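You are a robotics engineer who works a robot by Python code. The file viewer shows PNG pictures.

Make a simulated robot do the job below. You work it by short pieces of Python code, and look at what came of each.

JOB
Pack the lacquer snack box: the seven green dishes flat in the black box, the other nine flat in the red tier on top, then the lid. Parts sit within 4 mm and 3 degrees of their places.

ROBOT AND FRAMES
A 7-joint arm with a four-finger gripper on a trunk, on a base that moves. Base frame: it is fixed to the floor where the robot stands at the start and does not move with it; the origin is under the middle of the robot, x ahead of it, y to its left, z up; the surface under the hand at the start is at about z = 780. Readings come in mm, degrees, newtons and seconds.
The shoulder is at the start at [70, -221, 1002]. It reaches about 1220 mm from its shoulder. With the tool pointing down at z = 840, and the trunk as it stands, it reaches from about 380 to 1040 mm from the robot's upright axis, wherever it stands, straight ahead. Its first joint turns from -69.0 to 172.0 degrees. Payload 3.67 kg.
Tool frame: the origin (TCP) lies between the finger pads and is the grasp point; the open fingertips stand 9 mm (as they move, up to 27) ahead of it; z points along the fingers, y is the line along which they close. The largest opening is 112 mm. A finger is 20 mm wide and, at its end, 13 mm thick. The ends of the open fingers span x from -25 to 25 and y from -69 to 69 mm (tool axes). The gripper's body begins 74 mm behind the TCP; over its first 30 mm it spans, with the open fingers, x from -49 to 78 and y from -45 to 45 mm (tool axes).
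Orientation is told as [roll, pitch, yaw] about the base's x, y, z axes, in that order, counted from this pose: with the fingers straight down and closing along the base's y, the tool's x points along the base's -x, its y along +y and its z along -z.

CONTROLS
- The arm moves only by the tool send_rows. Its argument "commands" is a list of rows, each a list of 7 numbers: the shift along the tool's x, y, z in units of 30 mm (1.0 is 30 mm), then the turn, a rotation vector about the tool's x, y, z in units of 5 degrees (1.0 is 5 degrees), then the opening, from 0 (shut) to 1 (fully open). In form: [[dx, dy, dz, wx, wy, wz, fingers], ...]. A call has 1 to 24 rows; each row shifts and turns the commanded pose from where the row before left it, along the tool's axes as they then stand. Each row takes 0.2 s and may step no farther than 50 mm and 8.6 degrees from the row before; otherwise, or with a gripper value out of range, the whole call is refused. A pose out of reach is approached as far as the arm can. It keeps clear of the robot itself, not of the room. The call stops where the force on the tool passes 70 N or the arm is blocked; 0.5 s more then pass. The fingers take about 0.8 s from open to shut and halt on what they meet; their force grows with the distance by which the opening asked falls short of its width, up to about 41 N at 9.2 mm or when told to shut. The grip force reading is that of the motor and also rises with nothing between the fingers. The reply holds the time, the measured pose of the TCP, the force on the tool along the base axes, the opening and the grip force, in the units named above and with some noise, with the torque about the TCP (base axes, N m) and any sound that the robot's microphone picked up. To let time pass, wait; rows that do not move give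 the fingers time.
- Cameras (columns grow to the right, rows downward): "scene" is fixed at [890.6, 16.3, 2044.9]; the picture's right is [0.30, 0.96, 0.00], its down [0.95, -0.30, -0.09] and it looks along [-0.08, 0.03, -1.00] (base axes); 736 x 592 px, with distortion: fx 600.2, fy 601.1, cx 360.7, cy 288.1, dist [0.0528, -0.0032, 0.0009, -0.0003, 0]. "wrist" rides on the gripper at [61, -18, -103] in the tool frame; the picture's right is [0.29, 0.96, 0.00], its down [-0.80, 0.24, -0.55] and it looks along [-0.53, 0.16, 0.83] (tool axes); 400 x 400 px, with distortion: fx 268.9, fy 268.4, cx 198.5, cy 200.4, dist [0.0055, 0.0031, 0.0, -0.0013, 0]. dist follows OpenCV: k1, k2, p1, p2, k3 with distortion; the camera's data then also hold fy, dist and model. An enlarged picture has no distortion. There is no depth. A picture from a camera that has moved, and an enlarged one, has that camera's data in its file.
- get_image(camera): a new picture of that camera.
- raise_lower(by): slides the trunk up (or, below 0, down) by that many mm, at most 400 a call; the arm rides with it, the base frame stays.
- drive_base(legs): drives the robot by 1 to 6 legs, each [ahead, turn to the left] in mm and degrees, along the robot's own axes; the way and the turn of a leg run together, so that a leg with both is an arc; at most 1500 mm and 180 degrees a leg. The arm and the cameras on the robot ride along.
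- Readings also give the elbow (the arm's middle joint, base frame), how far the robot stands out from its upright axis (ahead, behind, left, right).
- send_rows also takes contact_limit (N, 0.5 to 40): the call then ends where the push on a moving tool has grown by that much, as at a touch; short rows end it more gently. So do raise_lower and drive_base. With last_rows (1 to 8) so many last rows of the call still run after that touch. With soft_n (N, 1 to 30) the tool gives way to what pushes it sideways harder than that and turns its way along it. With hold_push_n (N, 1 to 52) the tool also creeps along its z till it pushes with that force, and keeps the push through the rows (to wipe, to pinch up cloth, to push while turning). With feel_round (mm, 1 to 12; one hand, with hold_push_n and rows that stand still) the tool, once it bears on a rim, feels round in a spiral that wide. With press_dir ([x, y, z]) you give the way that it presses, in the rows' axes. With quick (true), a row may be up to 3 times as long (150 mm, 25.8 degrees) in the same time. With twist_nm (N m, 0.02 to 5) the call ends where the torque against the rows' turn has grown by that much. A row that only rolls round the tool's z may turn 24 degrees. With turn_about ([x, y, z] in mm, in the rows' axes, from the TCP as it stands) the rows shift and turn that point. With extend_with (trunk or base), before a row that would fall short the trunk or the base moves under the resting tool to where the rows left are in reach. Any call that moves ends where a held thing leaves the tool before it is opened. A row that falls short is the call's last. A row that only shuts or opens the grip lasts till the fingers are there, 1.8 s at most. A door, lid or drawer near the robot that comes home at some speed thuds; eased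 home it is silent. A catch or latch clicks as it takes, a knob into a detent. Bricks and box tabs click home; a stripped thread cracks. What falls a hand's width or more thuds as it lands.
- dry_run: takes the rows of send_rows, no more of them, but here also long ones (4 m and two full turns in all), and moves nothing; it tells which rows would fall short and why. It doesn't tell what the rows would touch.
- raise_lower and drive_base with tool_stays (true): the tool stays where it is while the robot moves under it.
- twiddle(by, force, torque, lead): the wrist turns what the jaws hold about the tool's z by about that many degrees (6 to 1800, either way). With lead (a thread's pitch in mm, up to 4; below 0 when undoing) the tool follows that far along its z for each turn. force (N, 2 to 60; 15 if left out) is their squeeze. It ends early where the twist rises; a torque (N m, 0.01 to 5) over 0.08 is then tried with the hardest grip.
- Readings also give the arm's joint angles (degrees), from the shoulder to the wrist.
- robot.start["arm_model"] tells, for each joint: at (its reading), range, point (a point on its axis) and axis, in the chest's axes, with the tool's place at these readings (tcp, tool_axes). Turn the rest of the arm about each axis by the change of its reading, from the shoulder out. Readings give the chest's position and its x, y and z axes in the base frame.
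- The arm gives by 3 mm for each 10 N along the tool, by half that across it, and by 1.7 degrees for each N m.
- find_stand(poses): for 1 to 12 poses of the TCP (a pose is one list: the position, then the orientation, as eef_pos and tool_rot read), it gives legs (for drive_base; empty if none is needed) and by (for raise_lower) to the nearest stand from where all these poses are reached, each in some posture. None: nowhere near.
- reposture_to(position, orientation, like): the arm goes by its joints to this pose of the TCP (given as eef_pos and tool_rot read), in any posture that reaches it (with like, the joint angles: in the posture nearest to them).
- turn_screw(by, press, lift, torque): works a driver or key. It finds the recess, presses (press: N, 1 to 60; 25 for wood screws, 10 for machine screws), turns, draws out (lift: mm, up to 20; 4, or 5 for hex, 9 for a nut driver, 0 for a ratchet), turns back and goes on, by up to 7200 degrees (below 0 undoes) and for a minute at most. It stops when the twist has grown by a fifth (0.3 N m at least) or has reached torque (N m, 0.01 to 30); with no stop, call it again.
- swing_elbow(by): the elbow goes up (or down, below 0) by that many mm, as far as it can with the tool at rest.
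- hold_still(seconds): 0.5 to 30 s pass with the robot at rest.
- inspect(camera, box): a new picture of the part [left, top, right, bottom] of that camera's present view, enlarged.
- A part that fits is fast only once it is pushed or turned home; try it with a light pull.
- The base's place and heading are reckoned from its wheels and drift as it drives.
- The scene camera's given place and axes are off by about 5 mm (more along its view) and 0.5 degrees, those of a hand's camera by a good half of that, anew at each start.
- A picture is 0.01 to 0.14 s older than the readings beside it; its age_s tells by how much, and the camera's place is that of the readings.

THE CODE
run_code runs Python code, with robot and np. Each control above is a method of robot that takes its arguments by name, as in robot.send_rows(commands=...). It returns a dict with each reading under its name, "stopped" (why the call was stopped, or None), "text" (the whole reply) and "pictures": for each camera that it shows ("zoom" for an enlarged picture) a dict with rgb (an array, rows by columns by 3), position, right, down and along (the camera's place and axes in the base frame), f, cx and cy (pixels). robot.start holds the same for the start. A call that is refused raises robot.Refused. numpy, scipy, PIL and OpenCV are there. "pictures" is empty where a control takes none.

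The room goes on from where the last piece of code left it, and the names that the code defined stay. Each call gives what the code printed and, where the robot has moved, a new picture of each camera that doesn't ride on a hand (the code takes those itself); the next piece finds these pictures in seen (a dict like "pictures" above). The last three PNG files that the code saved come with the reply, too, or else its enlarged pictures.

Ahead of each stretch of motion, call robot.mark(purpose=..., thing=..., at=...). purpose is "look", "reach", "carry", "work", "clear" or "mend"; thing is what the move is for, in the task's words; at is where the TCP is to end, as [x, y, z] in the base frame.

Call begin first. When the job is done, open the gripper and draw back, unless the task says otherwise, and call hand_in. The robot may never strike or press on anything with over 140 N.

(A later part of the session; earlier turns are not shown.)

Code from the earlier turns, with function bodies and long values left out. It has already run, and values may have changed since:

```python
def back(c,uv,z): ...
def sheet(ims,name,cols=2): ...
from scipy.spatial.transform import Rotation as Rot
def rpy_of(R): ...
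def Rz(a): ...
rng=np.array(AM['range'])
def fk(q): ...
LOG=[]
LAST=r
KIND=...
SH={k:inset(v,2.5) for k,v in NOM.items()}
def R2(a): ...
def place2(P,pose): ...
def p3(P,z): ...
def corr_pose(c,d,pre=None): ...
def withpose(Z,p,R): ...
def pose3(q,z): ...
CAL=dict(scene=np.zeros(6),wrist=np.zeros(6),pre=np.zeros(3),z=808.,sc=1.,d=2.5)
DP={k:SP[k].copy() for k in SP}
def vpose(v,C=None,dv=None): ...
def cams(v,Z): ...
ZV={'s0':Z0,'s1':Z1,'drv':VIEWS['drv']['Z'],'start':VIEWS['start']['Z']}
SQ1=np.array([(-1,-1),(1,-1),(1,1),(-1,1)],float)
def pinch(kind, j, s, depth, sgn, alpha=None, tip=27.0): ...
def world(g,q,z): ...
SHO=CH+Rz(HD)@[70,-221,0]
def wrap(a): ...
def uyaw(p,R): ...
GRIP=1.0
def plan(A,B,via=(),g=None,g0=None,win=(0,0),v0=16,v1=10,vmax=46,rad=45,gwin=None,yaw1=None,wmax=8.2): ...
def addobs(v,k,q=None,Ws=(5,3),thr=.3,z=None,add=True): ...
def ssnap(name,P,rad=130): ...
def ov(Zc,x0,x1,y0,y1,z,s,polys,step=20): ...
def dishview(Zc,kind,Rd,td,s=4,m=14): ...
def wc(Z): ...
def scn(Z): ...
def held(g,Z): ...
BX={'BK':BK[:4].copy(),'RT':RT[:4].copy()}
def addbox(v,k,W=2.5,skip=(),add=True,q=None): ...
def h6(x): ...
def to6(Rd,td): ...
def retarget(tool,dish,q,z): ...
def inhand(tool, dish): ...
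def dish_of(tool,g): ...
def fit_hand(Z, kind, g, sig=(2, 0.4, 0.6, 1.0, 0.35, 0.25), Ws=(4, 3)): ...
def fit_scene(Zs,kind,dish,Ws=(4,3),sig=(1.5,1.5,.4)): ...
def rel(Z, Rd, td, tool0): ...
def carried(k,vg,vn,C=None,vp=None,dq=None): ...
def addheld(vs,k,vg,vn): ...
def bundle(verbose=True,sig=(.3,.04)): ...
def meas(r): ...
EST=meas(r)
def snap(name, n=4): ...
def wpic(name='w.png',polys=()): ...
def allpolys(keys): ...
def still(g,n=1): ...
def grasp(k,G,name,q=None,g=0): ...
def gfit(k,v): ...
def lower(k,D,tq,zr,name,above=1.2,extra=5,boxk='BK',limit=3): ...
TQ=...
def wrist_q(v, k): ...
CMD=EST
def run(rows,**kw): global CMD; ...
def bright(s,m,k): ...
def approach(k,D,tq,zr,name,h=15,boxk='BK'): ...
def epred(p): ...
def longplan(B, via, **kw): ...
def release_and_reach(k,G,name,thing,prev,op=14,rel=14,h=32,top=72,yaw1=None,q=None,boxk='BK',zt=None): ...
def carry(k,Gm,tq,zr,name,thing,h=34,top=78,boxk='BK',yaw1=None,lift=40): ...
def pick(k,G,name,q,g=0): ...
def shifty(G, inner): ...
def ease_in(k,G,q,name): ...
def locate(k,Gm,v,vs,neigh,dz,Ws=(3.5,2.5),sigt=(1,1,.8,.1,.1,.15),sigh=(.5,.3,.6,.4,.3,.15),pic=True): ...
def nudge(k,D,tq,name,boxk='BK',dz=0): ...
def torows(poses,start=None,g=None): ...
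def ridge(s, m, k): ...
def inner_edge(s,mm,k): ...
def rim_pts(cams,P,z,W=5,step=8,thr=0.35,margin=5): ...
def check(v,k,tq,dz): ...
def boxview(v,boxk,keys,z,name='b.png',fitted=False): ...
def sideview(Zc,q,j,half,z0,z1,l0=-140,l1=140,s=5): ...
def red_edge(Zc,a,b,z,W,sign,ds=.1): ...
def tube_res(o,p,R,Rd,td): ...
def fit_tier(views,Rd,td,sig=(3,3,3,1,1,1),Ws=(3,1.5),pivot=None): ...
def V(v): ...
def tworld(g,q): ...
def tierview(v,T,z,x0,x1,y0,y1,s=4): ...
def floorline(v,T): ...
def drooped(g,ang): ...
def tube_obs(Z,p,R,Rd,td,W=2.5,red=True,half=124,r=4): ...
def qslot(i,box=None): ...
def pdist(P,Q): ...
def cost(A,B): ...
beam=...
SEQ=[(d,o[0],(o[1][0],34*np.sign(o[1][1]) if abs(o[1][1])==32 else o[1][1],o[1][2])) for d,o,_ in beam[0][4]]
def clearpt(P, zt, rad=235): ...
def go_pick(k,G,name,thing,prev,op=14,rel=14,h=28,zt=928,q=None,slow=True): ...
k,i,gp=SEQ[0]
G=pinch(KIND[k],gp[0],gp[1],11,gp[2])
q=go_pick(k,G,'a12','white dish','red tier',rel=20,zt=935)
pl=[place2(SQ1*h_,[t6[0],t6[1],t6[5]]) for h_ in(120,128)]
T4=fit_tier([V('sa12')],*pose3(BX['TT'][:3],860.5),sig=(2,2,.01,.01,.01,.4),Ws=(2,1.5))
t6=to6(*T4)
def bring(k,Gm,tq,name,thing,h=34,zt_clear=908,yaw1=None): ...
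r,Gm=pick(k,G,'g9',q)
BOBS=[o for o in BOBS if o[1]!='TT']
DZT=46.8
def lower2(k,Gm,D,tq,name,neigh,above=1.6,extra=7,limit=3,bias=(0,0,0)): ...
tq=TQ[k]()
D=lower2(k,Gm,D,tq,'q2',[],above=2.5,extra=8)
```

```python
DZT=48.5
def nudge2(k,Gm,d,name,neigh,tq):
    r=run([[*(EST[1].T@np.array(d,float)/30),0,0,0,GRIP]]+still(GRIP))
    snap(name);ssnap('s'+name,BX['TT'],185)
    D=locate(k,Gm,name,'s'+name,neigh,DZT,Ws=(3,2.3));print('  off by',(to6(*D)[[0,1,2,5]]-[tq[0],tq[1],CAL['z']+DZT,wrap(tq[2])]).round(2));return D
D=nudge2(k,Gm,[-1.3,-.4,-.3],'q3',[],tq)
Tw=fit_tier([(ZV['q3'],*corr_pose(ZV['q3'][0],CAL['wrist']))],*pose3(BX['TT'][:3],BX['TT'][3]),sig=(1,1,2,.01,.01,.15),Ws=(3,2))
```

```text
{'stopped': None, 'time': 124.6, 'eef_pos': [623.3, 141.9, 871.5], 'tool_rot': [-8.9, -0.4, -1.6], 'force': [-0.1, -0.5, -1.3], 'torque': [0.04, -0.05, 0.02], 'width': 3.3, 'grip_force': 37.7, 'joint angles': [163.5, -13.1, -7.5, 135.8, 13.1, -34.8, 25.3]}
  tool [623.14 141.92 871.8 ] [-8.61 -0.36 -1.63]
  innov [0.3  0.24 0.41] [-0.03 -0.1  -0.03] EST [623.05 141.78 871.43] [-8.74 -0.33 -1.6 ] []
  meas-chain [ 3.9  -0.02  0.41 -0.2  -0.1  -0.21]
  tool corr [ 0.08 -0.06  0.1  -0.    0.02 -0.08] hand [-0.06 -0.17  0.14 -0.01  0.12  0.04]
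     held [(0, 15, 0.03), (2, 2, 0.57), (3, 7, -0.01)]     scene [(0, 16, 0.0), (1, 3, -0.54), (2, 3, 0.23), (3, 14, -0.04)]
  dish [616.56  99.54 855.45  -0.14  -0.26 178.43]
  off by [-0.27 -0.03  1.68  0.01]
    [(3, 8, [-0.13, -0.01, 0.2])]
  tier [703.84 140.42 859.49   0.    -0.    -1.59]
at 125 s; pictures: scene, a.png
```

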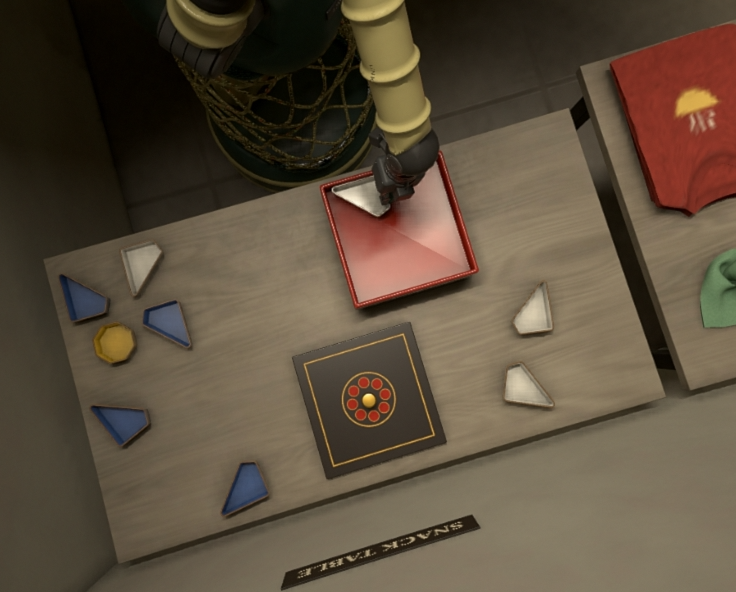

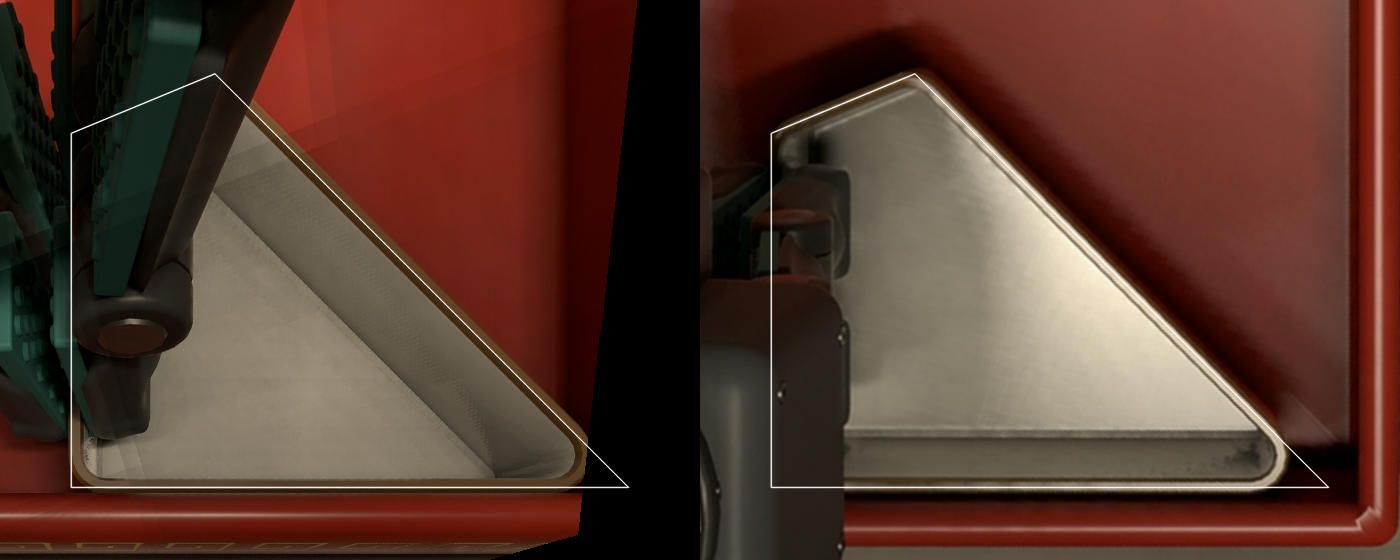

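```python
def bulge(via,rmin=440):
    # bend the path outward where it would pass too near the shoulder
    for _ in range(2):
        out=[via[0]]
        for a,b in zip(via,via[1:]):
            d=b[:2]-a[:2];L=np.linalg.norm(d)
            if L>150:
                t=np.clip((SHO[:2]-a[:2])@d/L**2,0,1);m=a+(b-a)*t;v=m[:2]-SHO[:2];rr=np.linalg.norm(v)
                if .15<t<.85 and rr<rmin-20: out.append(np.r_[SHO[:2]+v/rr*(rmin+12),m[2]])
            out.append(b)
        via=out
    return via
def go_pick(k,G,name,thing,prev,op=14,rel=13,h=28,zt=922,q=None):
    A=world(G,DP[k] if q is None else q,CAL['z']);pre=(A[0]-A[1][:,2]*h,A[1])
    up=EST[0]-EST[1][:,2]*(zt-EST[0][2])/abs(EST[1][2,2]);dn=A[0]-A[1][:,2]*(h+38)
    via=route(up,dn,zt,205)
    robot.mark(purpose='clear',thing=prev,at=up.round().tolist())
    if rel: r=run(still(rel/112))
    robot.mark(purpose='reach',thing=thing,at=A[0].round().tolist())
    r=run(longplan(pre,via,g=op/112,win=(35,35),v0=7,v1=8,rad=45)+still(op/112,2))
    print('  short of aim',(EST[0]-pre[0]).round(1))
    snap(name);ssnap('s'+name,BX['TT'],185)
    q=wrist_q(name,k)
    wpic('w.png',allpolys([k]))
    return q
def route(hi,lo,zt,box):
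    # from a point over the stack to a lower point outside it: level until clear of the stack, then sloping down
    v=bulge([np.r_[hi[:2],zt],np.r_[lo[:2],zt]]);P=np.array(v);L=np.r_[0,np.cumsum(np.linalg.norm(np.diff(P[:,:2],axis=0),axis=1))]
    s=np.linspace(0,L[-1],300);Q=np.stack([np.interp(s,L,P[:,i]) for i in range(2)],1);ins=np.abs(Q-BX['TT'][:2]).max(1)<box
    s0=s[ins].max()
    if L[-1]-s0<70: return v
    S=sorted(list(L)+([s0] if np.abs(L-s0).min()>60 else []));s0=min([x for x in S if x>=s0-1e-6 or abs(x-s0)<=60 and x>0][:1]+[L[-1]])
    if L[-1]-s0<70: return v
    return [np.r_[np.interp(x,L,P[:,0]),np.interp(x,L,P[:,1]),np.interp(x,[s0,L[-1]],[zt,lo[2]])] for x in S]
def bring(k,Gm,tq,name,thing,h=28,zt_clear=908,yaw1=None):
    zr=CAL['z']+DZT;B=world(Gm,tq,zr);pre=(B[0]+[0,0,h],B[1]);zt=B[0][2]+max(zt_clear-zr,h+24)
    robot.mark(purpose='carry',thing=thing,at=B[0].round().tolist())
    via=route(B[0],EST[0]+[0,0,72],zt,275)[::-1]
    r=run(longplan(pre,via,win=(42,35),v0=12,v1=6,rad=45,yaw1=yaw1)+still(GRIP,2))
    snap(name);ssnap('s'+name,BX['TT'],185)
    return r
DONE=['W2']
k,i,gp=SEQ[1];G=pinch(KIND[k],gp[0],gp[1],11,gp[2])
A=world(G,DP[k],CAL['z']);print(np.round(route(EST[0],A[0]+[0,0,66],922,205)))
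q=go_pick(k,G,'a13','blue dish','white dish')
for d in DONE:check('sa13',d,TQ[d](),DZT)
```

```text
[[ 623.  142.  922.]
 [ 693.   89.  922.]
 [ 733. -102.  922.]
 [ 615. -494.  887.]]
{'stopped': None, 'time': 125.1, 'eef_pos': [623.6, 141.9, 871.2], 'tool_rot': [-8.9, -0.3, -1.6], 'force': [0.4, -0.3, -0.1], 'torque': [0.01, 0.0, -0.02], 'width': 12.8, 'grip_force': 0.1, 'joint angles': [163.4, -13.0, -7.5, 135.7, 13.1, -34.8, 25.3]}
  tool [624.83 141.75 870.82] [-8.83 -0.2  -1.62]
  innov [ 1.16  0.04 -0.42] [-0.12  0.08 -0.01] EST [623.53 141.8  871.25] [-8.79 -0.29 -1.6 ] []
  meas-chain [ 4.89 -0.11 -0.23 -0.3   0.04 -0.2 ]
{'stopped': None, 'time': 129.9, 'eef_pos': [611.4, -489.1, 847.5], 'tool_rot': [-8.3, 0.0, 44.0], 'force': [-0.4, -0.4, 0.3], 'torque': [0.03, 0.0, 0.01], 'width': 14.0, 'grip_force': 0.1, 'joint angles': [169.6, 21.2, -90.9, 130.6, 30.8, -22.8, -122.7]}
  tool [ 612.78 -490.58  848.21] [-8.41 -0.17 43.84]
  innov [ 1.82  0.82 -3.96] [0.5  0.27 0.07] EST [ 611.95 -489.9   848.16] [-8.42 -0.07 43.91] []
  meas-chain [ 3.87  0.64 -1.35  0.26  0.26 -0.12]
  short of aim [ 0.3  0.8 -0.6]
  wrist sees B1 [ 0.39 -0.41  0.17] [10  6  0  3] 0.08
    W2 off its place by [-0.13 -0.39 -0.12] [12  2  7 11] 0.08
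at 130 s; pictures: scene, w.png
```

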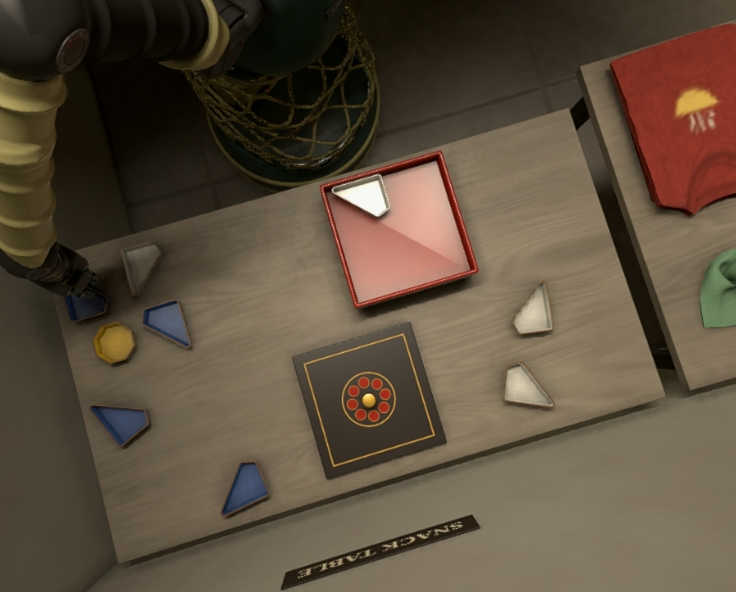

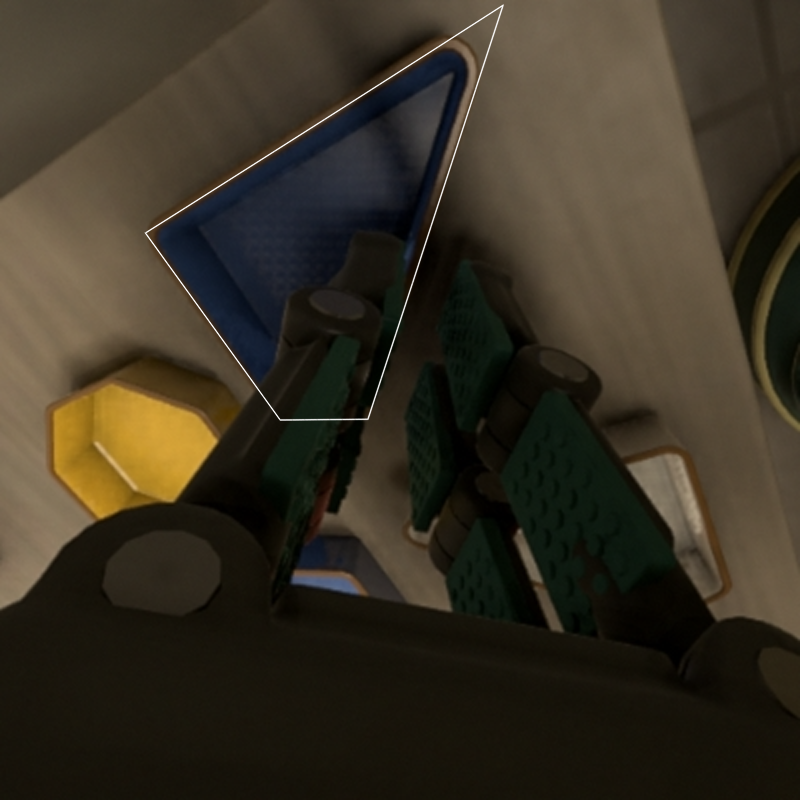

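```python
c=withpose([robot.start['pictures']['scene']],*vpose('s0'))[0]
print(back(c,[[133,232],[105,140],[80,55]],0).round())
print([l.get('elbow') for l in LOG if l.get('elbow') and l['elbow'][1]<-250])
addobs('a13','B1')
r,Gm=pick(k,G,'g10',q);assert 2<r['width']<5
print(r['elbow'])
print(np.round(route(world(Gm,TQ[k](),853)[0],EST[0]+[0,0,72],925,275)[::-1]))
```

```text
[[ 303. -625.    0.]
 [ -33. -624.   -0.]
 [-345. -619.   -0.]]
[[605.1, -288.2, 1359.9], [637.0, -288.5, 1332.6]]
a13 B1 [ 633.9  -517.78  -91.  ] d [ 0.4  -0.42  0.15] n [10  6  0  3] e 0.08
{'stopped': None, 'time': 131.6, 'eef_pos': [613.7, -494.1, 820.4], 'tool_rot': [-8.8, 0.1, 43.9], 'force': [0.1, 0.4, -0.7], 'torque': [0.03, 0.01, 0.0], 'width': 3.2, 'grip_force': 37.4, 'joint angles': [169.5, 24.6, -90.3, 130.6, 35.8, -19.2, -127.5]}
  tool [ 615.69 -494.88  820.98] [-8.96  0.12 43.96]
  innov [-0.2  -0.29 -0.4 ] [-0.2  -0.05 -0.09] EST [ 614.78 -494.36  820.86] [-8.8   0.06 43.97] []
  meas-chain [ 3.41  0.38 -1.48  0.01  0.19 -0.22]
g10 B1g [ 634.55 -517.22  -90.85] d [0. 0. 0.] n [9 6 0 5] e 0.07
   moved by [1.05 0.15 0.3 ]
   grip vs plan [0.98 0.05 0.22] [0.1  0.09 0.17]
sg10 B1g [ 632.93 -517.37  -91.26] d [-1.62 -0.15 -0.41] n [6 7 2 4] e 0.06
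[501.7, -238.4, 1451.3]
[[ 615. -494.  893.]
 [ 732. -114.  925.]
 [ 642.  205.  925.]]
at 132 s; pictures: scene, 1456_zoom.png, 1457_zoom.png, 1458_zoom.png
```

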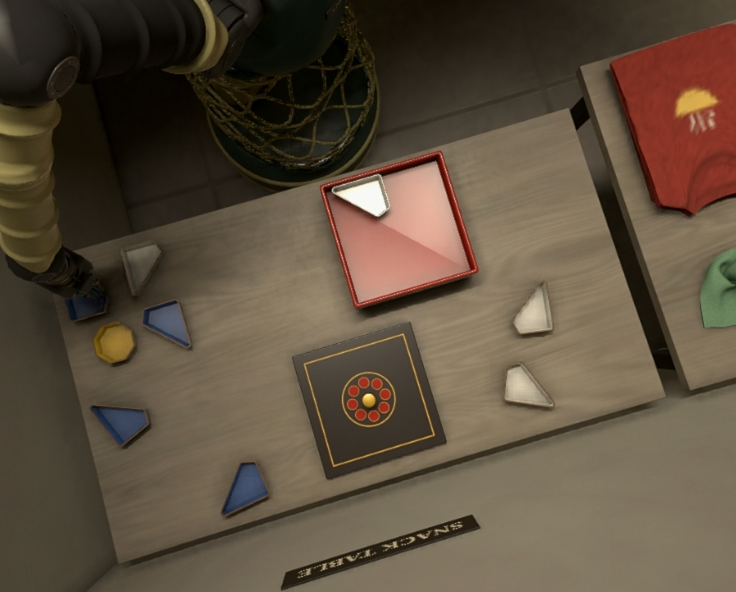

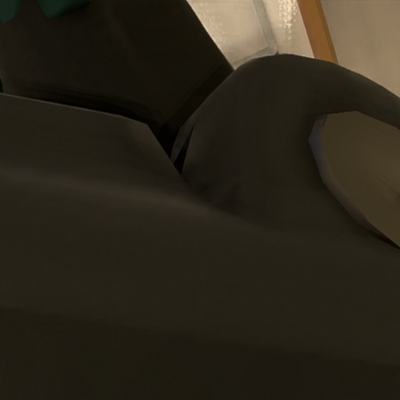

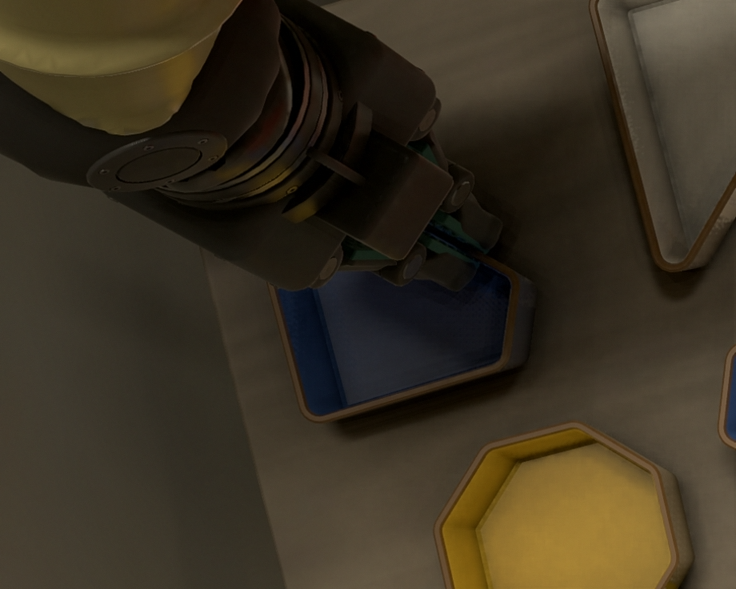

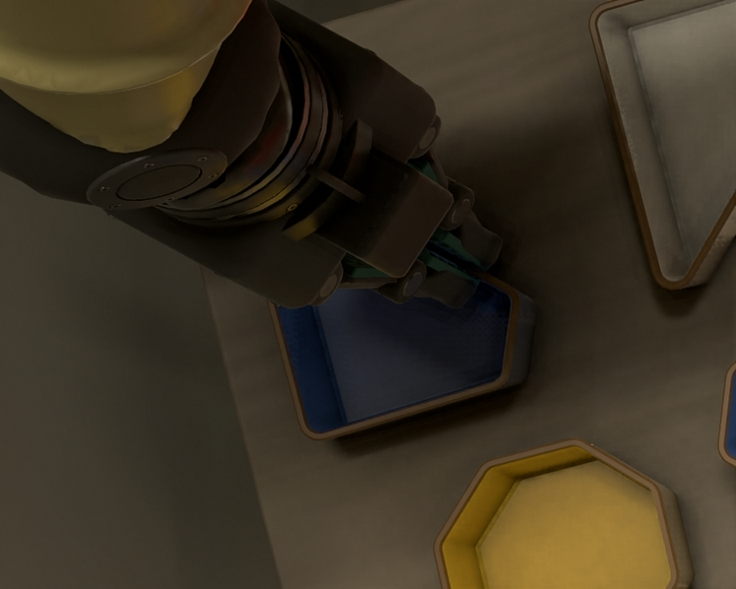

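```python
def offby(D,tq): return to6(*D)[[0,1,2,5]]-np.array([tq[0],tq[1],CAL['z']+DZT,0])-[0,0,0,to6(*D)[5]-wrap(to6(*D)[5]-tq[2])]
def stage(k,Gm,D,tq,name,neigh,h=12):
    cur=EST;B=retarget(cur,D,tq,CAL['z']+DZT+h);hh=cur[0][2]-B[0][2]
    r=run(plan(cur,B,via=[B[0]+[0,0,hh*.5]],win=(0,hh*.4),v0=7,v1=4,vmax=9,rad=5))
    snap(name);ssnap('s'+name,BX['TT'],185)
    D=locate(k,Gm,name,'s'+name,neigh,DZT,Ws=(3,2.3));print('  off by',offby(D,tq).round(2));return D
def lower2(k,Gm,D,tq,name,neigh,above=1.6,extra=6,limit=3,gain=.8):
    zr=CAL['z']+DZT;cur=EST;o=offby(D,tq);aim=tq+(1-gain)*np.array([o[0],o[1],o[3]]);B=retarget(cur,D,aim,zr+above);hh=cur[0][2]-B[0][2]
    rows=plan(cur,B,via=[B[0]+[0,0,hh*.6]],win=(0,hh*.5),v0=5,v1=3,vmax=6,rad=3)
    rows+=[[*(B[1].T@[0,0,-.8]/30),0,0,0,GRIP]]*extra
    r=run(rows,contact_limit=limit);print('  rows',len(rows),'of them slow',extra)
    snap(name);ssnap('s'+name,BX['TT'],185)
    D=locate(k,Gm,name,'s'+name,neigh,DZT,Ws=(3,2.3));print('  off by',offby(D,tq).round(2))
    return D
tq=TQ[k]();bring(k,Gm,tq,'q4','blue dish')
D=locate(k,Gm,'q4','sq4',DONE,DZT);print('  off by',offby(D,tq).round(2))
assert np.abs(offby(D,tq)[[0,1]]).max()<4
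D=stage(k,Gm,D,tq,'q5',DONE)
```

```text
would fall short: row 13, 14, 15, 16, 17, 18, 19, 20 (row 13: joint 2, 6 at its end (1 is at the shoulder); short by 17.0 mm and 2.0 degrees; another posture of the arm reaches the last pose; with extend_with the robot looks for a place from which the rows are in reach)
Traceback (most recent call last):
  File "code86", line 40, in bring
    r=run(longplan(pre,via,win=(42,35),v0=12,v1=6,rad=45,yaw1=yaw1)+still(GRIP,2))
  File "code40", line 9, in run
    r=_run2(rows,**kw);m=meas(r)
  File "code34", line 11, in run
    r=_run(rows,**kw);m=meas(r);d=np.linalg.norm(p-p0);ang=np.degrees(Rot.from_matrix(R@R0_.T).magnitude())
  File "code19", line 49, in run
    if 'every row is in reach' not in d['text']: print(d['text']);raise Exception('reach')
                                                                  ^^^^^^^^^^^^^^^^^^^^^^^^
Exception: reach
at 132 s; pictures: scene
```

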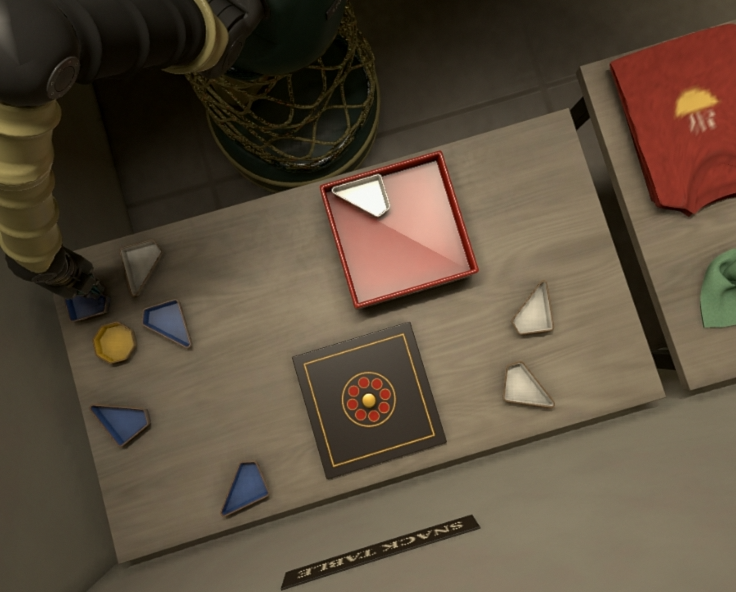

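```python
zr=CAL['z']+DZT;B=world(Gm,tq,zr);h=28;pre=(B[0]+[0,0,h],B[1]);zt=B[0][2]+max(908-zr,h+24)
print(B[0],rpy_of(B[1]),zt,EST[0],rpy_of(EST[1]),uyaw(*EST),uyaw(*B))
def short(t): 
    return t.replace('\n',' ')[:330]
for mids in [[(732,-114)],[(790,-150)],[(850,-150)],[(770,-330),(780,0)],[(830,-330),(830,50)]]:
  for win in [(42,35),(42,300),(300,35)]:
    via=[EST[0]+[0,0,72]]+[np.r_[m,zt] for m in mids]+[np.r_[B[0][:2],zt]]
    rows=longplan(pre,via,win=win,v0=12,v1=6,rad=45)
    # merge the rows into 24 at most for the dry run
    p,R=CMD;PS=[]
    for r_ in rows:
        p=p+R@np.array(r_[:3])*30;R=R@Rot.from_rotvec(np.radians(np.array(r_[3:6])*5)).as_matrix();PS.append((p,R))
    idx=np.unique(np.linspace(0,len(PS)-1,min(24,len(PS))).round().astype(int))
    d=robot.dry_run(commands=torows([PS[i] for i in idx]))
    print(mids,win,len(rows),short(d['text']))
```

```text
[642.33399573 205.4975825  869.36440567] [ -8.79823872   0.05994152 -46.76704094] 923.589353395229 [ 614.78456622 -494.36358499  820.86440567] [-8.79823872  0.05994152 43.97232114] 43.9723211394609 -46.767040936725294
[(732, -114)] (42, 35) 21 would fall short: row 13, 14, 15, 16, 17, 18, 19, 20 (row 13: joint 2, 6 at its end (1 is at the shoulder); short by 18.0 mm and 2.0 degrees; another posture of the arm reaches the last pose; with extend_with the robot looks for a place from which the rows are in reach)
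[(732, -114)] (42, 300) 23 would fall short: row 15, 16, 17, 18, 19, 20, 21, 22 (row 15: joint 2, 6 at its end (1 is at the shoulder); short by 28.0 mm and 0.0 degrees; another posture of the arm reaches the last pose; with extend_with the robot looks for a place from which the rows are in reach)
[(732, -114)] (300, 35) 23 would fall short: row 14, 15, 16, 17, 18, 19, 20, 21, 22 (row 14: joint 2, 6 at its end (1 is at the shoulder); short by 15.0 mm and 3.0 degrees; another posture of the arm reaches the last pose; with extend_with the robot looks for a place from which the rows are in reach)
[(790, -150)] (42, 35) 22 would fall short: row 14, 15, 16, 17, 18, 19, 20, 21 (row 14: joint 2, 6 at its end (1 is at the shoulder); short by 18.0 mm and 2.0 degrees; another posture of the arm reaches the last pose; with extend_with the robot looks for a place from which the rows are in reach)
[(790, -150)] (42, 300) 23 would fall short: row 15, 16, 17, 18, 19, 20, 21, 22 (row 15: joint 2, 6 at its end (1 is at the shoulder); short by 20.0 mm and 0.0 degrees; another posture of the arm reaches the last pose; with extend_with the robot looks for a place from which the rows are in reach)
[(790, -150)] (300, 35) 23 would fall short: row 15, 16, 17, 18, 19, 20, 21, 22 (row 15: joint 2, 6 at its end (1 is at the shoulder); short by 32.0 mm and 6.0 degrees; another posture of the arm reaches the last pose; with extend_with the robot looks for a place from which the rows are in reach)
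[(850, -150)] (42, 35) 23 would fall short: row 15, 16, 17, 18, 19, 20, 21, 22 (row 15: joint 2, 6 at its end (1 is at the shoulder); short by 15.0 mm and 2.0 degrees; another posture of the arm reaches the last pose; with extend_with the robot looks for a place from which the rows are in reach)
[(850, -150)] (42, 300) 23 would fall short: row 15, 16, 17, 18, 19, 20, 21, 22 (row 15: joint 2, 6 at its end (1 is at the shoulder); short by 10.0 mm and 0.0 degrees; another posture of the arm reaches the last pose; with extend_with the robot looks for a place from which the rows are in reach)
[(850, -150)] (300, 35) 23 would fall short: row 15, 16, 17, 18, 19, 20, 21, 22 (row 15: joint 2, 6 at its end (1 is at the shoulder); short by 12.0 mm and 2.0 degrees; another posture of the arm reaches the last pose; with extend_with the robot looks for a place from which the rows are in reach)
[(770, -330), (780, 0)] (42, 35) 23 would fall short: row 15, 16, 17, 18, 19, 20, 21, 22 (row 15: joint 2, 6 at its end (1 is at the shoulder); short by 24.0 mm and 3.0 degrees; another posture of the arm reaches the last pose; with extend_with the robot looks for a place from which the rows are in reach)
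[(770, -330), (780, 0)] (42, 300) 23 would fall short: row 15, 16, 17, 18, 19, 20, 21, 22 (row 15: joint 2, 6 at its end (1 is at the shoulder); short by 15.0 mm and 0.0 degrees; another posture of the arm reaches the last pose; with extend_with the robot looks for a place from which the rows are in reach)
[(770, -330), (780, 0)] (300, 35) 23 would fall short: row 15, 16, 17, 18, 19, 20, 21, 22 (row 15: joint 2, 6 at its end (1 is at the shoulder); short by 20.0 mm and 4.0 degrees; another posture of the arm reaches the last pose; with extend_with the robot looks for a place from which the rows are in reach)
[(830, -330), (830, 50)] (42, 35) 25 would fall short: row 16, 17, 18, 19, 20, 21, 22, 23, 24 (row 16: joint 2, 6 at its end (1 is at the shoulder); short by 33.0 mm and 4.0 degrees; another posture of the arm reaches the last pose; with extend_with the robot looks for a place from which the rows are in reach)
[(830, -330), (830, 50)] (42, 300) 25 would fall short: row 16, 17, 18, 19, 20, 21, 22, 23, 24 (row 16: joint 2, 6 at its end (1 is at the shoulder); short by 34.0 mm and 0.0 degrees; another posture of the arm reaches the last pose; with extend_with the robot looks for a place from which the rows are in reach)
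[(830, -330), (830, 50)] (300, 35) 25 would fall short: row 16, 17, 18, 19, 20, 21, 22, 23, 24 (row 16: joint 2, 6 at its end (1 is at the shoulder); short by 32.0 mm and 5.0 degrees; another posture of the arm reaches the last pose; with extend_with the robot looks for a place from which the rows are in reach)
at 132 s; pictures: scene
```

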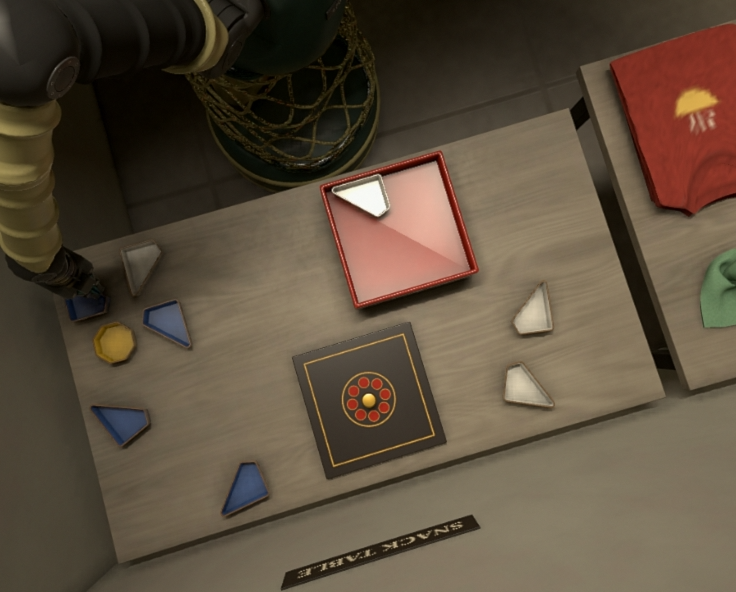

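```python
r=LAST
CP=np.array(r['chest position']);CA=np.array(r['chest axes']).T
def tochest(p,R): return CA.T@(p-CP),CA.T@R
qn=np.array(r['joint angles'])
pc,Rc,_,PP=fk(qn);print('fk',CP+CA@pc,CP+CA@PP[3])
def solve(p,R,q,it=40):
    q=q.copy()
    for _ in range(it):
        pc,Rc,J,_p=fk(q);e=np.r_[p-pc,300*Rot.from_matrix(R@Rc.T).as_rotvec()]
        dq=np.degrees(J.T@np.linalg.solve(J@J.T+1*np.eye(6),e));dq*=min(1,10/max(1e-9,np.abs(dq).max()));q+=dq
        if np.linalg.norm(e)<.01:break
    return q
def manifold(P,q,n=14,step=12):
    p,R=tochest(*P);q=solve(p,R,q);out=[]
    for sg in(-1,1):
        qq=q.copy();prev=None;L=[]
        for i in range(n):
            J=fk(qq)[2];nv=np.linalg.svd(J)[2][-1]
            if prev is None: nv*=np.sign(nv[2])*sg
            elif nv@prev<0: nv=-nv
            prev=nv;qq=solve(p,R,qq+nv*step);L.append(qq.copy())
        out=L[::-1]+[q] if sg<0 else out+L
    return out
def showm(M):
    for q in M: print('  ',q.round(0),'margin',np.minimum(q-rng[:,0],rng[:,1]-q).min().round(0),'elbow',(CP+CA@fk(q)[3][3]).round(0))
print('pick');showm(manifold(EST,qn,n=10,step=15))
q_=qn.copy()
for t in np.linspace(0,1,30):
    P=(EST[0]*(1-t)+pre[0]*t+np.array([150,0,0])*np.sin(np.pi*t),Rz(-90.7*t)@EST[1]);q_=solve(*tochest(*P),q_)
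print('place');showm(manifold(pre,q_,n=14,step=20))
```

```text
fk [ 614.05846428 -493.64276565  820.12276008] [ 503.91373697 -237.1528338  1452.07500187]
pick
   [  82.   29.  -95.  130.   98.  -99. -163.] margin 9.0 elbow [797. -46. 943.]
   [  92.   29.  -95.  130.   94.  -89. -164.] margin 8.0 elbow [ 799.  -36. 1023.]
   [ 103.   28.  -95.  130.   91.  -79. -164.] margin 8.0 elbow [ 790.  -36. 1103.]
   [ 113.   27.  -94.  130.   87.  -69. -164.] margin 8.0 elbow [ 769.  -45. 1181.]
   [ 124.   26.  -94.  130.   83.  -59. -163.] margin 9.0 elbow [ 737.  -64. 1253.]
   [ 134.   26.  -93.  130.   78.  -50. -161.] margin 11.0 elbow [ 698.  -91. 1317.]
   [ 143.   25.  -93.  130.   72.  -41. -158.] margin 14.0 elbow [ 652. -123. 1368.]
   [ 152.   25.  -92.  130.   65.  -33. -152.] margin 14.0 elbow [ 606. -157. 1405.]
   [ 159.   25.  -91.  130.   56.  -27. -145.] margin 11.0 elbow [ 565. -189. 1430.]
   [ 165.   25.  -91.  130.   46.  -22. -137.] margin 5.0 elbow [ 531. -215. 1444.]
   [ 170.   25.  -90.  130.   36.  -20. -128.] margin 0.0 elbow [ 504. -237. 1452.]
   [ 173.   25.  -90.  130.   25.  -18. -118.] margin -3.0 elbow [ 481. -256. 1457.]
   [ 176.   25.  -90.  130.   14.  -17. -108.] margin -6.0 elbow [ 462. -272. 1459.]
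   [179.  25. -89. 130.   4. -16. -98.] margin -9.0 elbow [ 444. -286. 1460.]
   [182.  25. -89. 130.  -7. -16. -88.] margin -12.0 elbow [ 426. -301. 1459.]
   [185.  25. -89. 130. -18. -17. -78.] margin -15.0 elbow [ 408. -316. 1457.]
   [189.  25. -89. 130. -28. -18. -68.] margin -19.0 elbow [ 388. -333. 1454.]
   [193.  25. -88. 130. -39. -20. -58.] margin -23.0 elbow [ 365. -353. 1448.]
   [197.  25. -88. 130. -49. -24. -49.] margin -27.0 elbow [ 337. -377. 1438.]
   [204.  25. -87. 130. -59. -28. -41.] margin -34.0 elbow [ 302. -407. 1420.]
   [211.  26. -87. 130. -67. -35. -35.] margin -41.0 elbow [ 263. -443. 1390.]
place
   [  43.   -1. -181.  127.  150. -179.   57.] margin -64.0 elbow [574. 154. 650.]
   [  43.   -1. -180.  127.  135. -178.   43.] margin -63.0 elbow [572. 157. 650.]
   [  43.   -2. -180.  127.  121. -178.   29.] margin -63.0 elbow [567. 161. 650.]
   [  43.   -4. -179.  127.  107. -176.   15.] margin -61.0 elbow [558. 173. 651.]
   [  44.   -8. -176.  127.   97. -172.    7.] margin -57.0 elbow [534. 200. 654.]
   [  45.  -18. -170.  127.   90. -161.    4.] margin -46.0 elbow [475. 263. 676.]
   [  48.  -30. -162.  127.   85. -148.    6.] margin -33.0 elbow [408. 326. 722.]
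   [  53.  -40. -152.  127.   82. -136.    8.] margin -21.0 elbow [350. 373. 784.]
   [  61.  -48. -140.  127.   79. -125.   10.] margin -25.0 elbow [304. 403. 852.]
   [  71.  -54. -128.  127.   76. -116.   12.] margin -31.0 elbow [272. 419. 918.]
   [  82.  -58. -114.  127.   74. -109.   14.] margin -35.0 elbow [250. 424. 977.]
   [  94.  -60. -100.  127.   72. -102.   17.] margin -37.0 elbow [ 235.  423. 1031.]
   [107. -60. -86. 127.  69. -96.  19.] margin -37.0 elbow [ 225.  416. 1082.]
   [119. -59. -72. 127.  66. -90.  21.] margin -36.0 elbow [ 219.  404. 1135.]
   [130. -56. -58. 127.  63. -83.  24.] margin -33.0 elbow [ 218.  386. 1191.]
   [140. -51. -45. 127.  59. -76.  29.] margin -28.0 elbow [ 224.  357. 1253.]
   [149. -44. -33. 127.  53. -68.  34.] margin -21.0 elbow [ 239.  316. 1319.]
   [155. -35. -23. 127.  45. -60.  42.] margin -12.0 elbow [ 265.  264. 1379.]
   [159. -26. -16. 127.  36. -53.  51.] margin -3.0 elbow [ 301.  204. 1428.]
   [161. -17. -10. 127.  24. -48.  62.] margin 6.0 elbow [ 342.  145. 1461.]
   [162.  -9.  -4. 127.  12. -45.  74.] margin 8.0 elbow [ 384.   87. 1479.]
   [162.  -1.   1. 127.   0. -44.  87.] margin 8.0 elbow [ 429.   33. 1486.]
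   [162.   7.   6. 127. -12. -45.  99.] margin 8.0 elbow [ 475.  -21. 1481.]
   [160.  16.  11. 127. -24. -48. 111.] margin 10.0 elbow [ 524.  -73. 1463.]
   [158.  25.  17. 127. -36. -53. 122.] margin 12.0 elbow [ 576. -124. 1431.]
   [154.  34.  25. 127. -45. -60. 131.] margin 16.0 elbow [ 629. -170. 1384.]
   [148.  42.  34. 127. -53. -68. 139.] margin 17.0 elbow [ 677. -206. 1324.]
   [139.  49.  46. 127. -59. -76. 145.] margin 17.0 elbow [ 716. -229. 1259.]
   [129.  54.  59. 127. -63. -83. 149.] margin 17.0 elbow [ 744. -240. 1196.]
at 132 s; pictures: none, as the robot has not moved
```

```python
def dry(rows,start=None):
    p,R=start or CMD;PS=[]
    for r_ in rows:
        p=p+R@np.array(r_[:3])*30;R=R@Rot.from_rotvec(np.radians(np.array(r_[3:6])*5)).as_matrix();PS.append((p,R))
    idx=np.unique(np.linspace(0,len(PS)-1,min(24,len(PS))).round().astype(int))
    return robot.dry_run(commands=torows([PS[i] for i in idx],start=start))
import itertools
ok=[]
for mids,zm,win in itertools.product([[(700,-114)],[(760,-150)],[(930,-250),(900,50)],[(700,-420),(1000,-250),(900,120)]],[zt,1000,1100],[(42,35),(42,600),(600,35),(300,300)]):
    via=[EST[0]+[0,0,72]]+[np.r_[m,zm] for m in mids]+[np.r_[B[0][:2],zt+(zm-zt)*.3]]
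    rows=longplan(pre,via,win=win,v0=12,v1=6,rad=45)
    d=dry(rows)
    t=d['text'];print(mids,round(zm),win,len(rows),'OK' if 'every row' in t else t[t.find('('):t.find('(')+90])
print(d.keys())
```

```text
[(700, -114)] 924 (42, 35) 21 (row 13: joint 2, 6 at its end (1 is at the shoulder); short by 27.0 mm and 4.0 degrees; a
[(700, -114)] 924 (42, 600) 29 (row 18: joint 2, 6 at its end (1 is at the shoulder); short by 71.0 mm and 0.0 degrees; a
[(700, -114)] 924 (600, 35) 28 (row 11: joint 2, 6 at its end (1 is at the shoulder); short by 41.0 mm and 0.0 degrees; a
[(700, -114)] 924 (300, 300) 28 (row 17: joint 2, 6 at its end (1 is at the shoulder); short by 26.0 mm and 1.0 degrees; a
[(700, -114)] 1000 (42, 35) 22 (row 14: joint 2, 6 at its end (1 is at the shoulder); short by 46.0 mm and 6.0 degrees; a
[(700, -114)] 1000 (42, 600) 29 (row 18: joint 2, 6 at its end (1 is at the shoulder); short by 90.0 mm and 0.0 degrees; a
[(700, -114)] 1000 (600, 35) 28 (row 11: joint 2, 6 at its end (1 is at the shoulder); short by 18.0 mm and 0.0 degrees; a
[(700, -114)] 1000 (300, 300) 28 (row 17: joint 2, 6 at its end (1 is at the shoulder); short by 44.0 mm and 1.0 degrees; a
[(700, -114)] 1100 (42, 35) 24 (row 15: joint 2, 6 at its end (1 is at the shoulder); short by 44.0 mm and 5.0 degrees; a
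[(700, -114)] 1100 (42, 600) 29 (row 17: joint 2, 6 at its end (1 is at the shoulder); short by 43.0 mm and 0.0 degrees; a
[(700, -114)] 1100 (600, 35) 28 (row 12: joint 2, 6 at its end (1 is at the shoulder); short by 21.0 mm and 0.0 degrees; a
[(700, -114)] 1100 (300, 300) 28 (row 16: joint 2, 6 at its end (1 is at the shoulder); short by 40.0 mm and 10.0 degrees; 
[(760, -150)] 924 (42, 35) 21 (row 13: joint 2, 6 at its end (1 is at the shoulder); short by 10.0 mm and 1.0 degrees; a
[(760, -150)] 924 (42, 600) 29 (row 18: joint 2, 6 at its end (1 is at the shoulder); short by 66.0 mm and 0.0 degrees; a
[(760, -150)] 924 (600, 35) 28 (row 11: joint 2, 6 at its end (1 is at the shoulder); short by 5.0 mm and 0.0 degrees; an
[(760, -150)] 924 (300, 300) 28 (row 17: joint 2, 6 at its end (1 is at the shoulder); short by 21.0 mm and 0.0 degrees; a
[(760, -150)] 1000 (42, 35) 22 (row 14: joint 2, 6 at its end (1 is at the shoulder); short by 31.0 mm and 4.0 degrees; a
[(760, -150)] 1000 (42, 600) 29 (row 18: joint 2, 6 at its end (1 is at the shoulder); short by 85.0 mm and 0.0 degrees; a
[(760, -150)] 1000 (600, 35) 28 (row 12: joint 2, 6 at its end (1 is at the shoulder); short by 29.0 mm and 0.0 degrees; a
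[(760, -150)] 1000 (300, 300) 28 (row 17: joint 2, 6 at its end (1 is at the shoulder); short by 40.0 mm and 1.0 degrees; a
[(760, -150)] 1100 (42, 35) 24 (row 15: joint 2, 6 at its end (1 is at the shoulder); short by 25.0 mm and 3.0 degrees; a
[(760, -150)] 1100 (42, 600) 29 (row 17: joint 2, 6 at its end (1 is at the shoulder); short by 35.0 mm and 0.0 degrees; a
[(760, -150)] 1100 (600, 35) 28 (row 13: joint 2, 6 at its end (1 is at the shoulder); short by 25.0 mm and 4.0 degrees; a
[(760, -150)] 1100 (300, 300) 28 (row 16: joint 2, 6 at its end (1 is at the shoulder); short by 32.0 mm and 7.0 degrees; a
[(930, -250), (900, 50)] 924 (42, 35) 27 (row 17: joint 2, 6 at its end (1 is at the shoulder); short by 29.0 mm and 3.0 degrees; a
[(930, -250), (900, 50)] 924 (42, 600) 29 (row 18: joint 2, 6 at its end (1 is at the shoulder); short by 70.0 mm and 0.0 degrees; a
[(930, -250), (900, 50)] 924 (600, 35) 29 (row 17: joint 2, 6 at its end (1 is at the shoulder); short by 29.0 mm and 7.0 degrees; a
[(930, -250), (900, 50)] 924 (300, 300) 28 (row 17: joint 2, 6 at its end (1 is at the shoulder); short by 22.0 mm and 1.0 degrees; a
[(930, -250), (900, 50)] 1000 (42, 35) 28 (row 16: joint 2, 6 at its end (1 is at the shoulder); short by 10.0 mm and 1.0 degrees; a
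[(930, -250), (900, 50)] 1000 (42, 600) 29 (row 18: joint 2, 6 at its end (1 is at the shoulder); short by 92.0 mm and 0.0 degrees; a
[(930, -250), (900, 50)] 1000 (600, 35) 29 (row 17: joint 2, 6 at its end (1 is at the shoulder); short by 34.0 mm and 8.0 degrees; a
[(930, -250), (900, 50)] 1000 (300, 300) 29 (row 17: joint 2, 6 at its end (1 is at the shoulder); short by 11.0 mm and 1.0 degrees; a
[(930, -250), (900, 50)] 1100 (42, 35) 30 (row 16: joint 2, 6 at its end (1 is at the shoulder); short by 10.0 mm and 1.0 degrees; a
[(930, -250), (900, 50)] 1100 (42, 600) 30 (row 16: joint 2, 6 at its end (1 is at the shoulder); short by 4.0 mm and 0.0 degrees; an
[(930, -250), (900, 50)] 1100 (600, 35) 30 (row 16: joint 2, 6 at its end (1 is at the shoulder); short by 13.0 mm and 2.0 degrees; a
[(930, -250), (900, 50)] 1100 (300, 300) 30 (row 16: joint 2, 6 at its end (1 is at the shoulder); short by 9.0 mm and 1.0 degrees; an
[(700, -420), (1000, -250), (900, 120)] 924 (42, 35) 29 (row 18: joint 2, 6 at its end (1 is at the shoulder); short by 78.0 mm and 7.0 degrees; a
[(700, -420), (1000, -250), (900, 120)] 924 (42, 600) 30 (row 18: joint 2, 6 at its end (1 is at the shoulder); short by 40.0 mm and 0.0 degrees; a
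[(700, -420), (1000, -250), (900, 120)] 924 (600, 35) 30 (row 17: joint 2, 6 at its end (1 is at the shoulder); short by 4.0 mm and 1.0 degrees; an
[(700, -420), (1000, -250), (900, 120)] 924 (300, 300) 29 (row 18: joint 2, 6 at its end (1 is at the shoulder); short by 76.0 mm and 1.0 degrees; a
[(700, -420), (1000, -250), (900, 120)] 1000 (42, 35) 31 (row 17: joint 2, 6 at its end (1 is at the shoulder); short by 23.0 mm and 2.0 degrees; a
[(700, -420), (1000, -250), (900, 120)] 1000 (42, 600) 31 (row 17: joint 2, 6 at its end (1 is at the shoulder); short by 23.0 mm and 0.0 degrees; a
[(700, -420), (1000, -250), (900, 120)] 1000 (600, 35) 31 (row 17: joint 2, 6 at its end (1 is at the shoulder); short by 22.0 mm and 4.0 degrees; a
[(700, -420), (1000, -250), (900, 120)] 1000 (300, 300) 31 (row 17: joint 2, 6 at its end (1 is at the shoulder); short by 23.0 mm and 2.0 degrees; a
[(700, -420), (1000, -250), (900, 120)] 1100 (42, 35) 33 (row 17: joint 2, 6 at its end (1 is at the shoulder); short by 15.0 mm and 1.0 degrees; a
[(700, -420), (1000, -250), (900, 120)] 1100 (42, 600) 33 (row 17: joint 2, 6 at its end (1 is at the shoulder); short by 13.0 mm and 0.0 degrees; a
[(700, -420), (1000, -250), (900, 120)] 1100 (600, 35) 33 (row 17: joint 2, 6 at its end (1 is at the shoulder); short by 15.0 mm and 2.0 degrees; a
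[(700, -420), (1000, -250), (900, 120)] 1100 (300, 300) 33 (row 17: joint 2, 6 at its end (1 is at the shoulder); short by 13.0 mm and 1.0 degrees; a
dict_keys(['stopped', 'text', 'would fall short', 'pictures'])
at 132 s; pictures: scene
```

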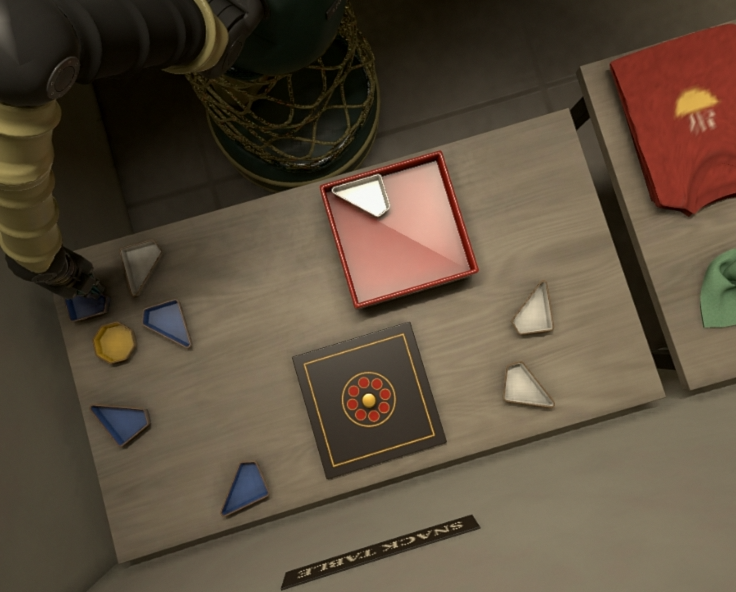

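```python
def jpath(qa,qb,n=15):
    for t in np.linspace(0,1,n):
        q=qa+(qb-qa)*t;p,R,_,PP=fk(q);p=CP+CA@p;R=CA@R
        Rd,td=dish_of((p,R),Gm);pts=np.c_[SH[KIND[k]],np.zeros(len(SH[KIND[k]]))] if np.array(SH[KIND[k]]).shape[1]==2 else np.array(SH[KIND[k]])
        W=(Rd@(pts+[0,0,-25]).T).T+td
        print('  ',round(t,2),p.round(0),rpy_of(R).round(0),'dish low',W[:,2].min().round(0),'miny',W[:,1].min().round(0),'elbow',(CP+CA@PP[3]).round(0))
L1=(EST[0]+[15,20,130],EST[1]);L2=(B[0]+[0,0,95],B[1])
qa=solve(*tochest(*L1),qn);print(qa.round(0))
for like in [[162,7,6,127,-12,-45,99],[162,-9,-4,127,12,-45,74]]:
    qb=solve(*tochest(*L2),np.array(like,float));print(qb.round(0));jpath(qa,qb)
for qa0 in [[143,25,-93,130,72,-41,-158]]:
    qa2=solve(*tochest(*L1),np.array(qa0,float));print(qa2.round(0));jpath(qa2,qb)
```

```text
[ 162.   11.  -93.  128.   33.  -38. -122.]
[167.   8.   6. 124. -11. -54.  98.]
   0.0 [ 630. -474.  951.] [-9.  0. 44.] dish low 910.0 miny -529.0 elbow [ 485. -104. 1482.]
   0.07 [ 665. -428.  936.] [-5. -2. 37.] dish low 891.0 miny -487.0 elbow [ 485. -102. 1482.]
   0.14 [ 695. -379.  925.] [-1. -3. 31.] dish low 874.0 miny -440.0 elbow [ 484.  -99. 1483.]
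   0.21 [ 718. -328.  916.] [ 2. -2. 24.] dish low 861.0 miny -391.0 elbow [ 483.  -96. 1483.]
   0.29 [ 736. -275.  909.] [ 4.  0. 18.] dish low 851.0 miny -340.0 elbow [ 482.  -93. 1484.]
   0.36 [ 749. -221.  906.] [ 6.  3. 11.] dish low 846.0 miny -288.0 elbow [ 480.  -89. 1484.]
   0.43 [ 756. -168.  905.] [6. 6. 5.] dish low 845.0 miny -236.0 elbow [ 478.  -86. 1485.]
   0.5 [ 757. -115.  906.] [ 5.  8. -1.] dish low 847.0 miny -184.0 elbow [ 475.  -82. 1486.]
   0.57 [753. -63. 909.] [ 2. 10. -8.] dish low 853.0 miny -133.0 elbow [ 471.  -78. 1487.]
   0.64 [745. -12. 914.] [ -0.  11. -14.] dish low 860.0 miny -83.0 elbow [ 467.  -74. 1489.]
   0.71 [732.  36. 921.] [ -3.  11. -21.] dish low 868.0 miny -34.0 elbow [ 463.  -70. 1490.]
   0.79 [715.  83. 930.] [ -6.   9. -28.] dish low 880.0 miny 13.0 elbow [ 458.  -66. 1492.]
   0.86 [694. 126. 940.] [ -8.   7. -34.] dish low 893.0 miny 59.0 elbow [ 452.  -62. 1494.]
   0.93 [670. 167. 952.] [ -9.   4. -40.] dish low 908.0 miny 104.0 elbow [ 446.  -59. 1496.]
   1.0 [642. 205. 964.] [ -9.   0. -47.] dish low 924.0 miny 144.0 elbow [ 439.  -56. 1497.]
[168.  -9.  -5. 124.  11. -54.  75.]
   0.0 [ 630. -474.  951.] [-9.  0. 44.] dish low 910.0 miny -529.0 elbow [ 485. -104. 1482.]
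   0.07 [ 667. -431.  949.] [-7. -3. 38.] dish low 904.0 miny -490.0 elbow [ 478.  -93. 1485.]
   0.14 [ 700. -384.  949.] [-4. -5. 31.] dish low 902.0 miny -446.0 elbow [ 471.  -82. 1488.]
   0.21 [ 727. -334.  950.] [-2. -6. 25.] dish low 900.0 miny -398.0 elbow [ 463.  -71. 1490.]
   0.29 [ 747. -282.  952.] [ 1. -5. 18.] dish low 899.0 miny -348.0 elbow [ 455.  -59. 1493.]
   0.36 [ 762. -228.  954.] [ 3. -4. 12.] dish low 899.0 miny -296.0 elbow [ 446.  -47. 1495.]
   0.43 [ 771. -174.  957.] [ 4. -3.  5.] dish low 900.0 miny -243.0 elbow [ 436.  -35. 1496.]
   0.5 [ 773. -120.  960.] [ 5. -1. -1.] dish low 902.0 miny -190.0 elbow [ 426.  -23. 1498.]
   0.57 [770. -67. 963.] [ 4.  1. -8.] dish low 905.0 miny -137.0 elbow [ 416.  -11. 1499.]
   0.64 [761. -15. 966.] [  3.   3. -14.] dish low 909.0 miny -84.0 elbow [ 405.    1. 1499.]
   0.71 [746.  35. 967.] [  1.   4. -20.] dish low 913.0 miny -34.0 elbow [ 394.   13. 1500.]
   0.79 [727.  83. 968.] [ -1.   5. -27.] dish low 917.0 miny 15.0 elbow [ 382.   25. 1499.]
   0.86 [703. 127. 968.] [ -4.   4. -34.] dish low 921.0 miny 62.0 elbow [ 369.   37. 1499.]
   0.93 [674. 168. 967.] [ -7.   3. -40.] dish low 923.0 miny 105.0 elbow [ 356.   48. 1498.]
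   1.0 [642. 205. 964.] [ -9.   0. -47.] dish low 924.0 miny 144.0 elbow [ 343.   59. 1496.]
[ 140.   14. -101.  128.   58.  -55. -145.]
   0.0 [ 630. -474.  951.] [-9.  0. 44.] dish low 910.0 miny -529.0 elbow [ 626.  -20. 1386.]
   0.07 [ 661. -430.  928.] [-4. -3. 36.] dish low 881.0 miny -488.0 elbow [ 612.  -14. 1397.]
   0.14 [ 688. -382.  912.] [ 1. -4. 29.] dish low 858.0 miny -441.0 elbow [ 596.   -8. 1408.]
   0.21 [ 711. -331.  900.] [ 6. -3. 22.] dish low 841.0 miny -391.0 elbow [ 580.   -2. 1419.]
   0.29 [ 729. -278.  894.] [ 9. -0. 15.] dish low 830.0 miny -339.0 elbow [ 563.    4. 1429.]
   0.36 [ 742. -224.  891.] [11.  3.  9.] dish low 825.0 miny -285.0 elbow [ 545.   11. 1439.]
   0.43 [ 750. -170.  893.] [12.  7.  3.] dish low 827.0 miny -232.0 elbow [ 526.   17. 1449.]
   0.5 [ 752. -116.  897.] [10. 10. -3.] dish low 833.0 miny -180.0 elbow [ 506.   23. 1457.]
   0.57 [750. -64. 904.] [ 8. 13. -9.] dish low 843.0 miny -128.0 elbow [ 485.   29. 1466.]
   0.64 [743. -13. 913.] [  4.  14. -15.] dish low 855.0 miny -79.0 elbow [ 463.   35. 1473.]
   0.71 [731.  36. 923.] [  0.  14. -22.] dish low 867.0 miny -30.0 elbow [ 441.   41. 1480.]
   0.79 [714.  82. 934.] [ -4.  12. -28.] dish low 880.0 miny 16.0 elbow [ 417.   46. 1485.]
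   0.86 [694. 126. 945.] [ -7.   9. -35.] dish low 895.0 miny 61.0 elbow [ 393.   51. 1490.]
   0.93 [670. 167. 955.] [ -8.   5. -41.] dish low 910.0 miny 105.0 elbow [ 368.   55. 1494.]
   1.0 [642. 205. 964.] [ -9.   0. -47.] dish low 924.0 miny 144.0 elbow [ 343.   59. 1496.]
at 132 s; pictures: none, as the robot has not moved
```

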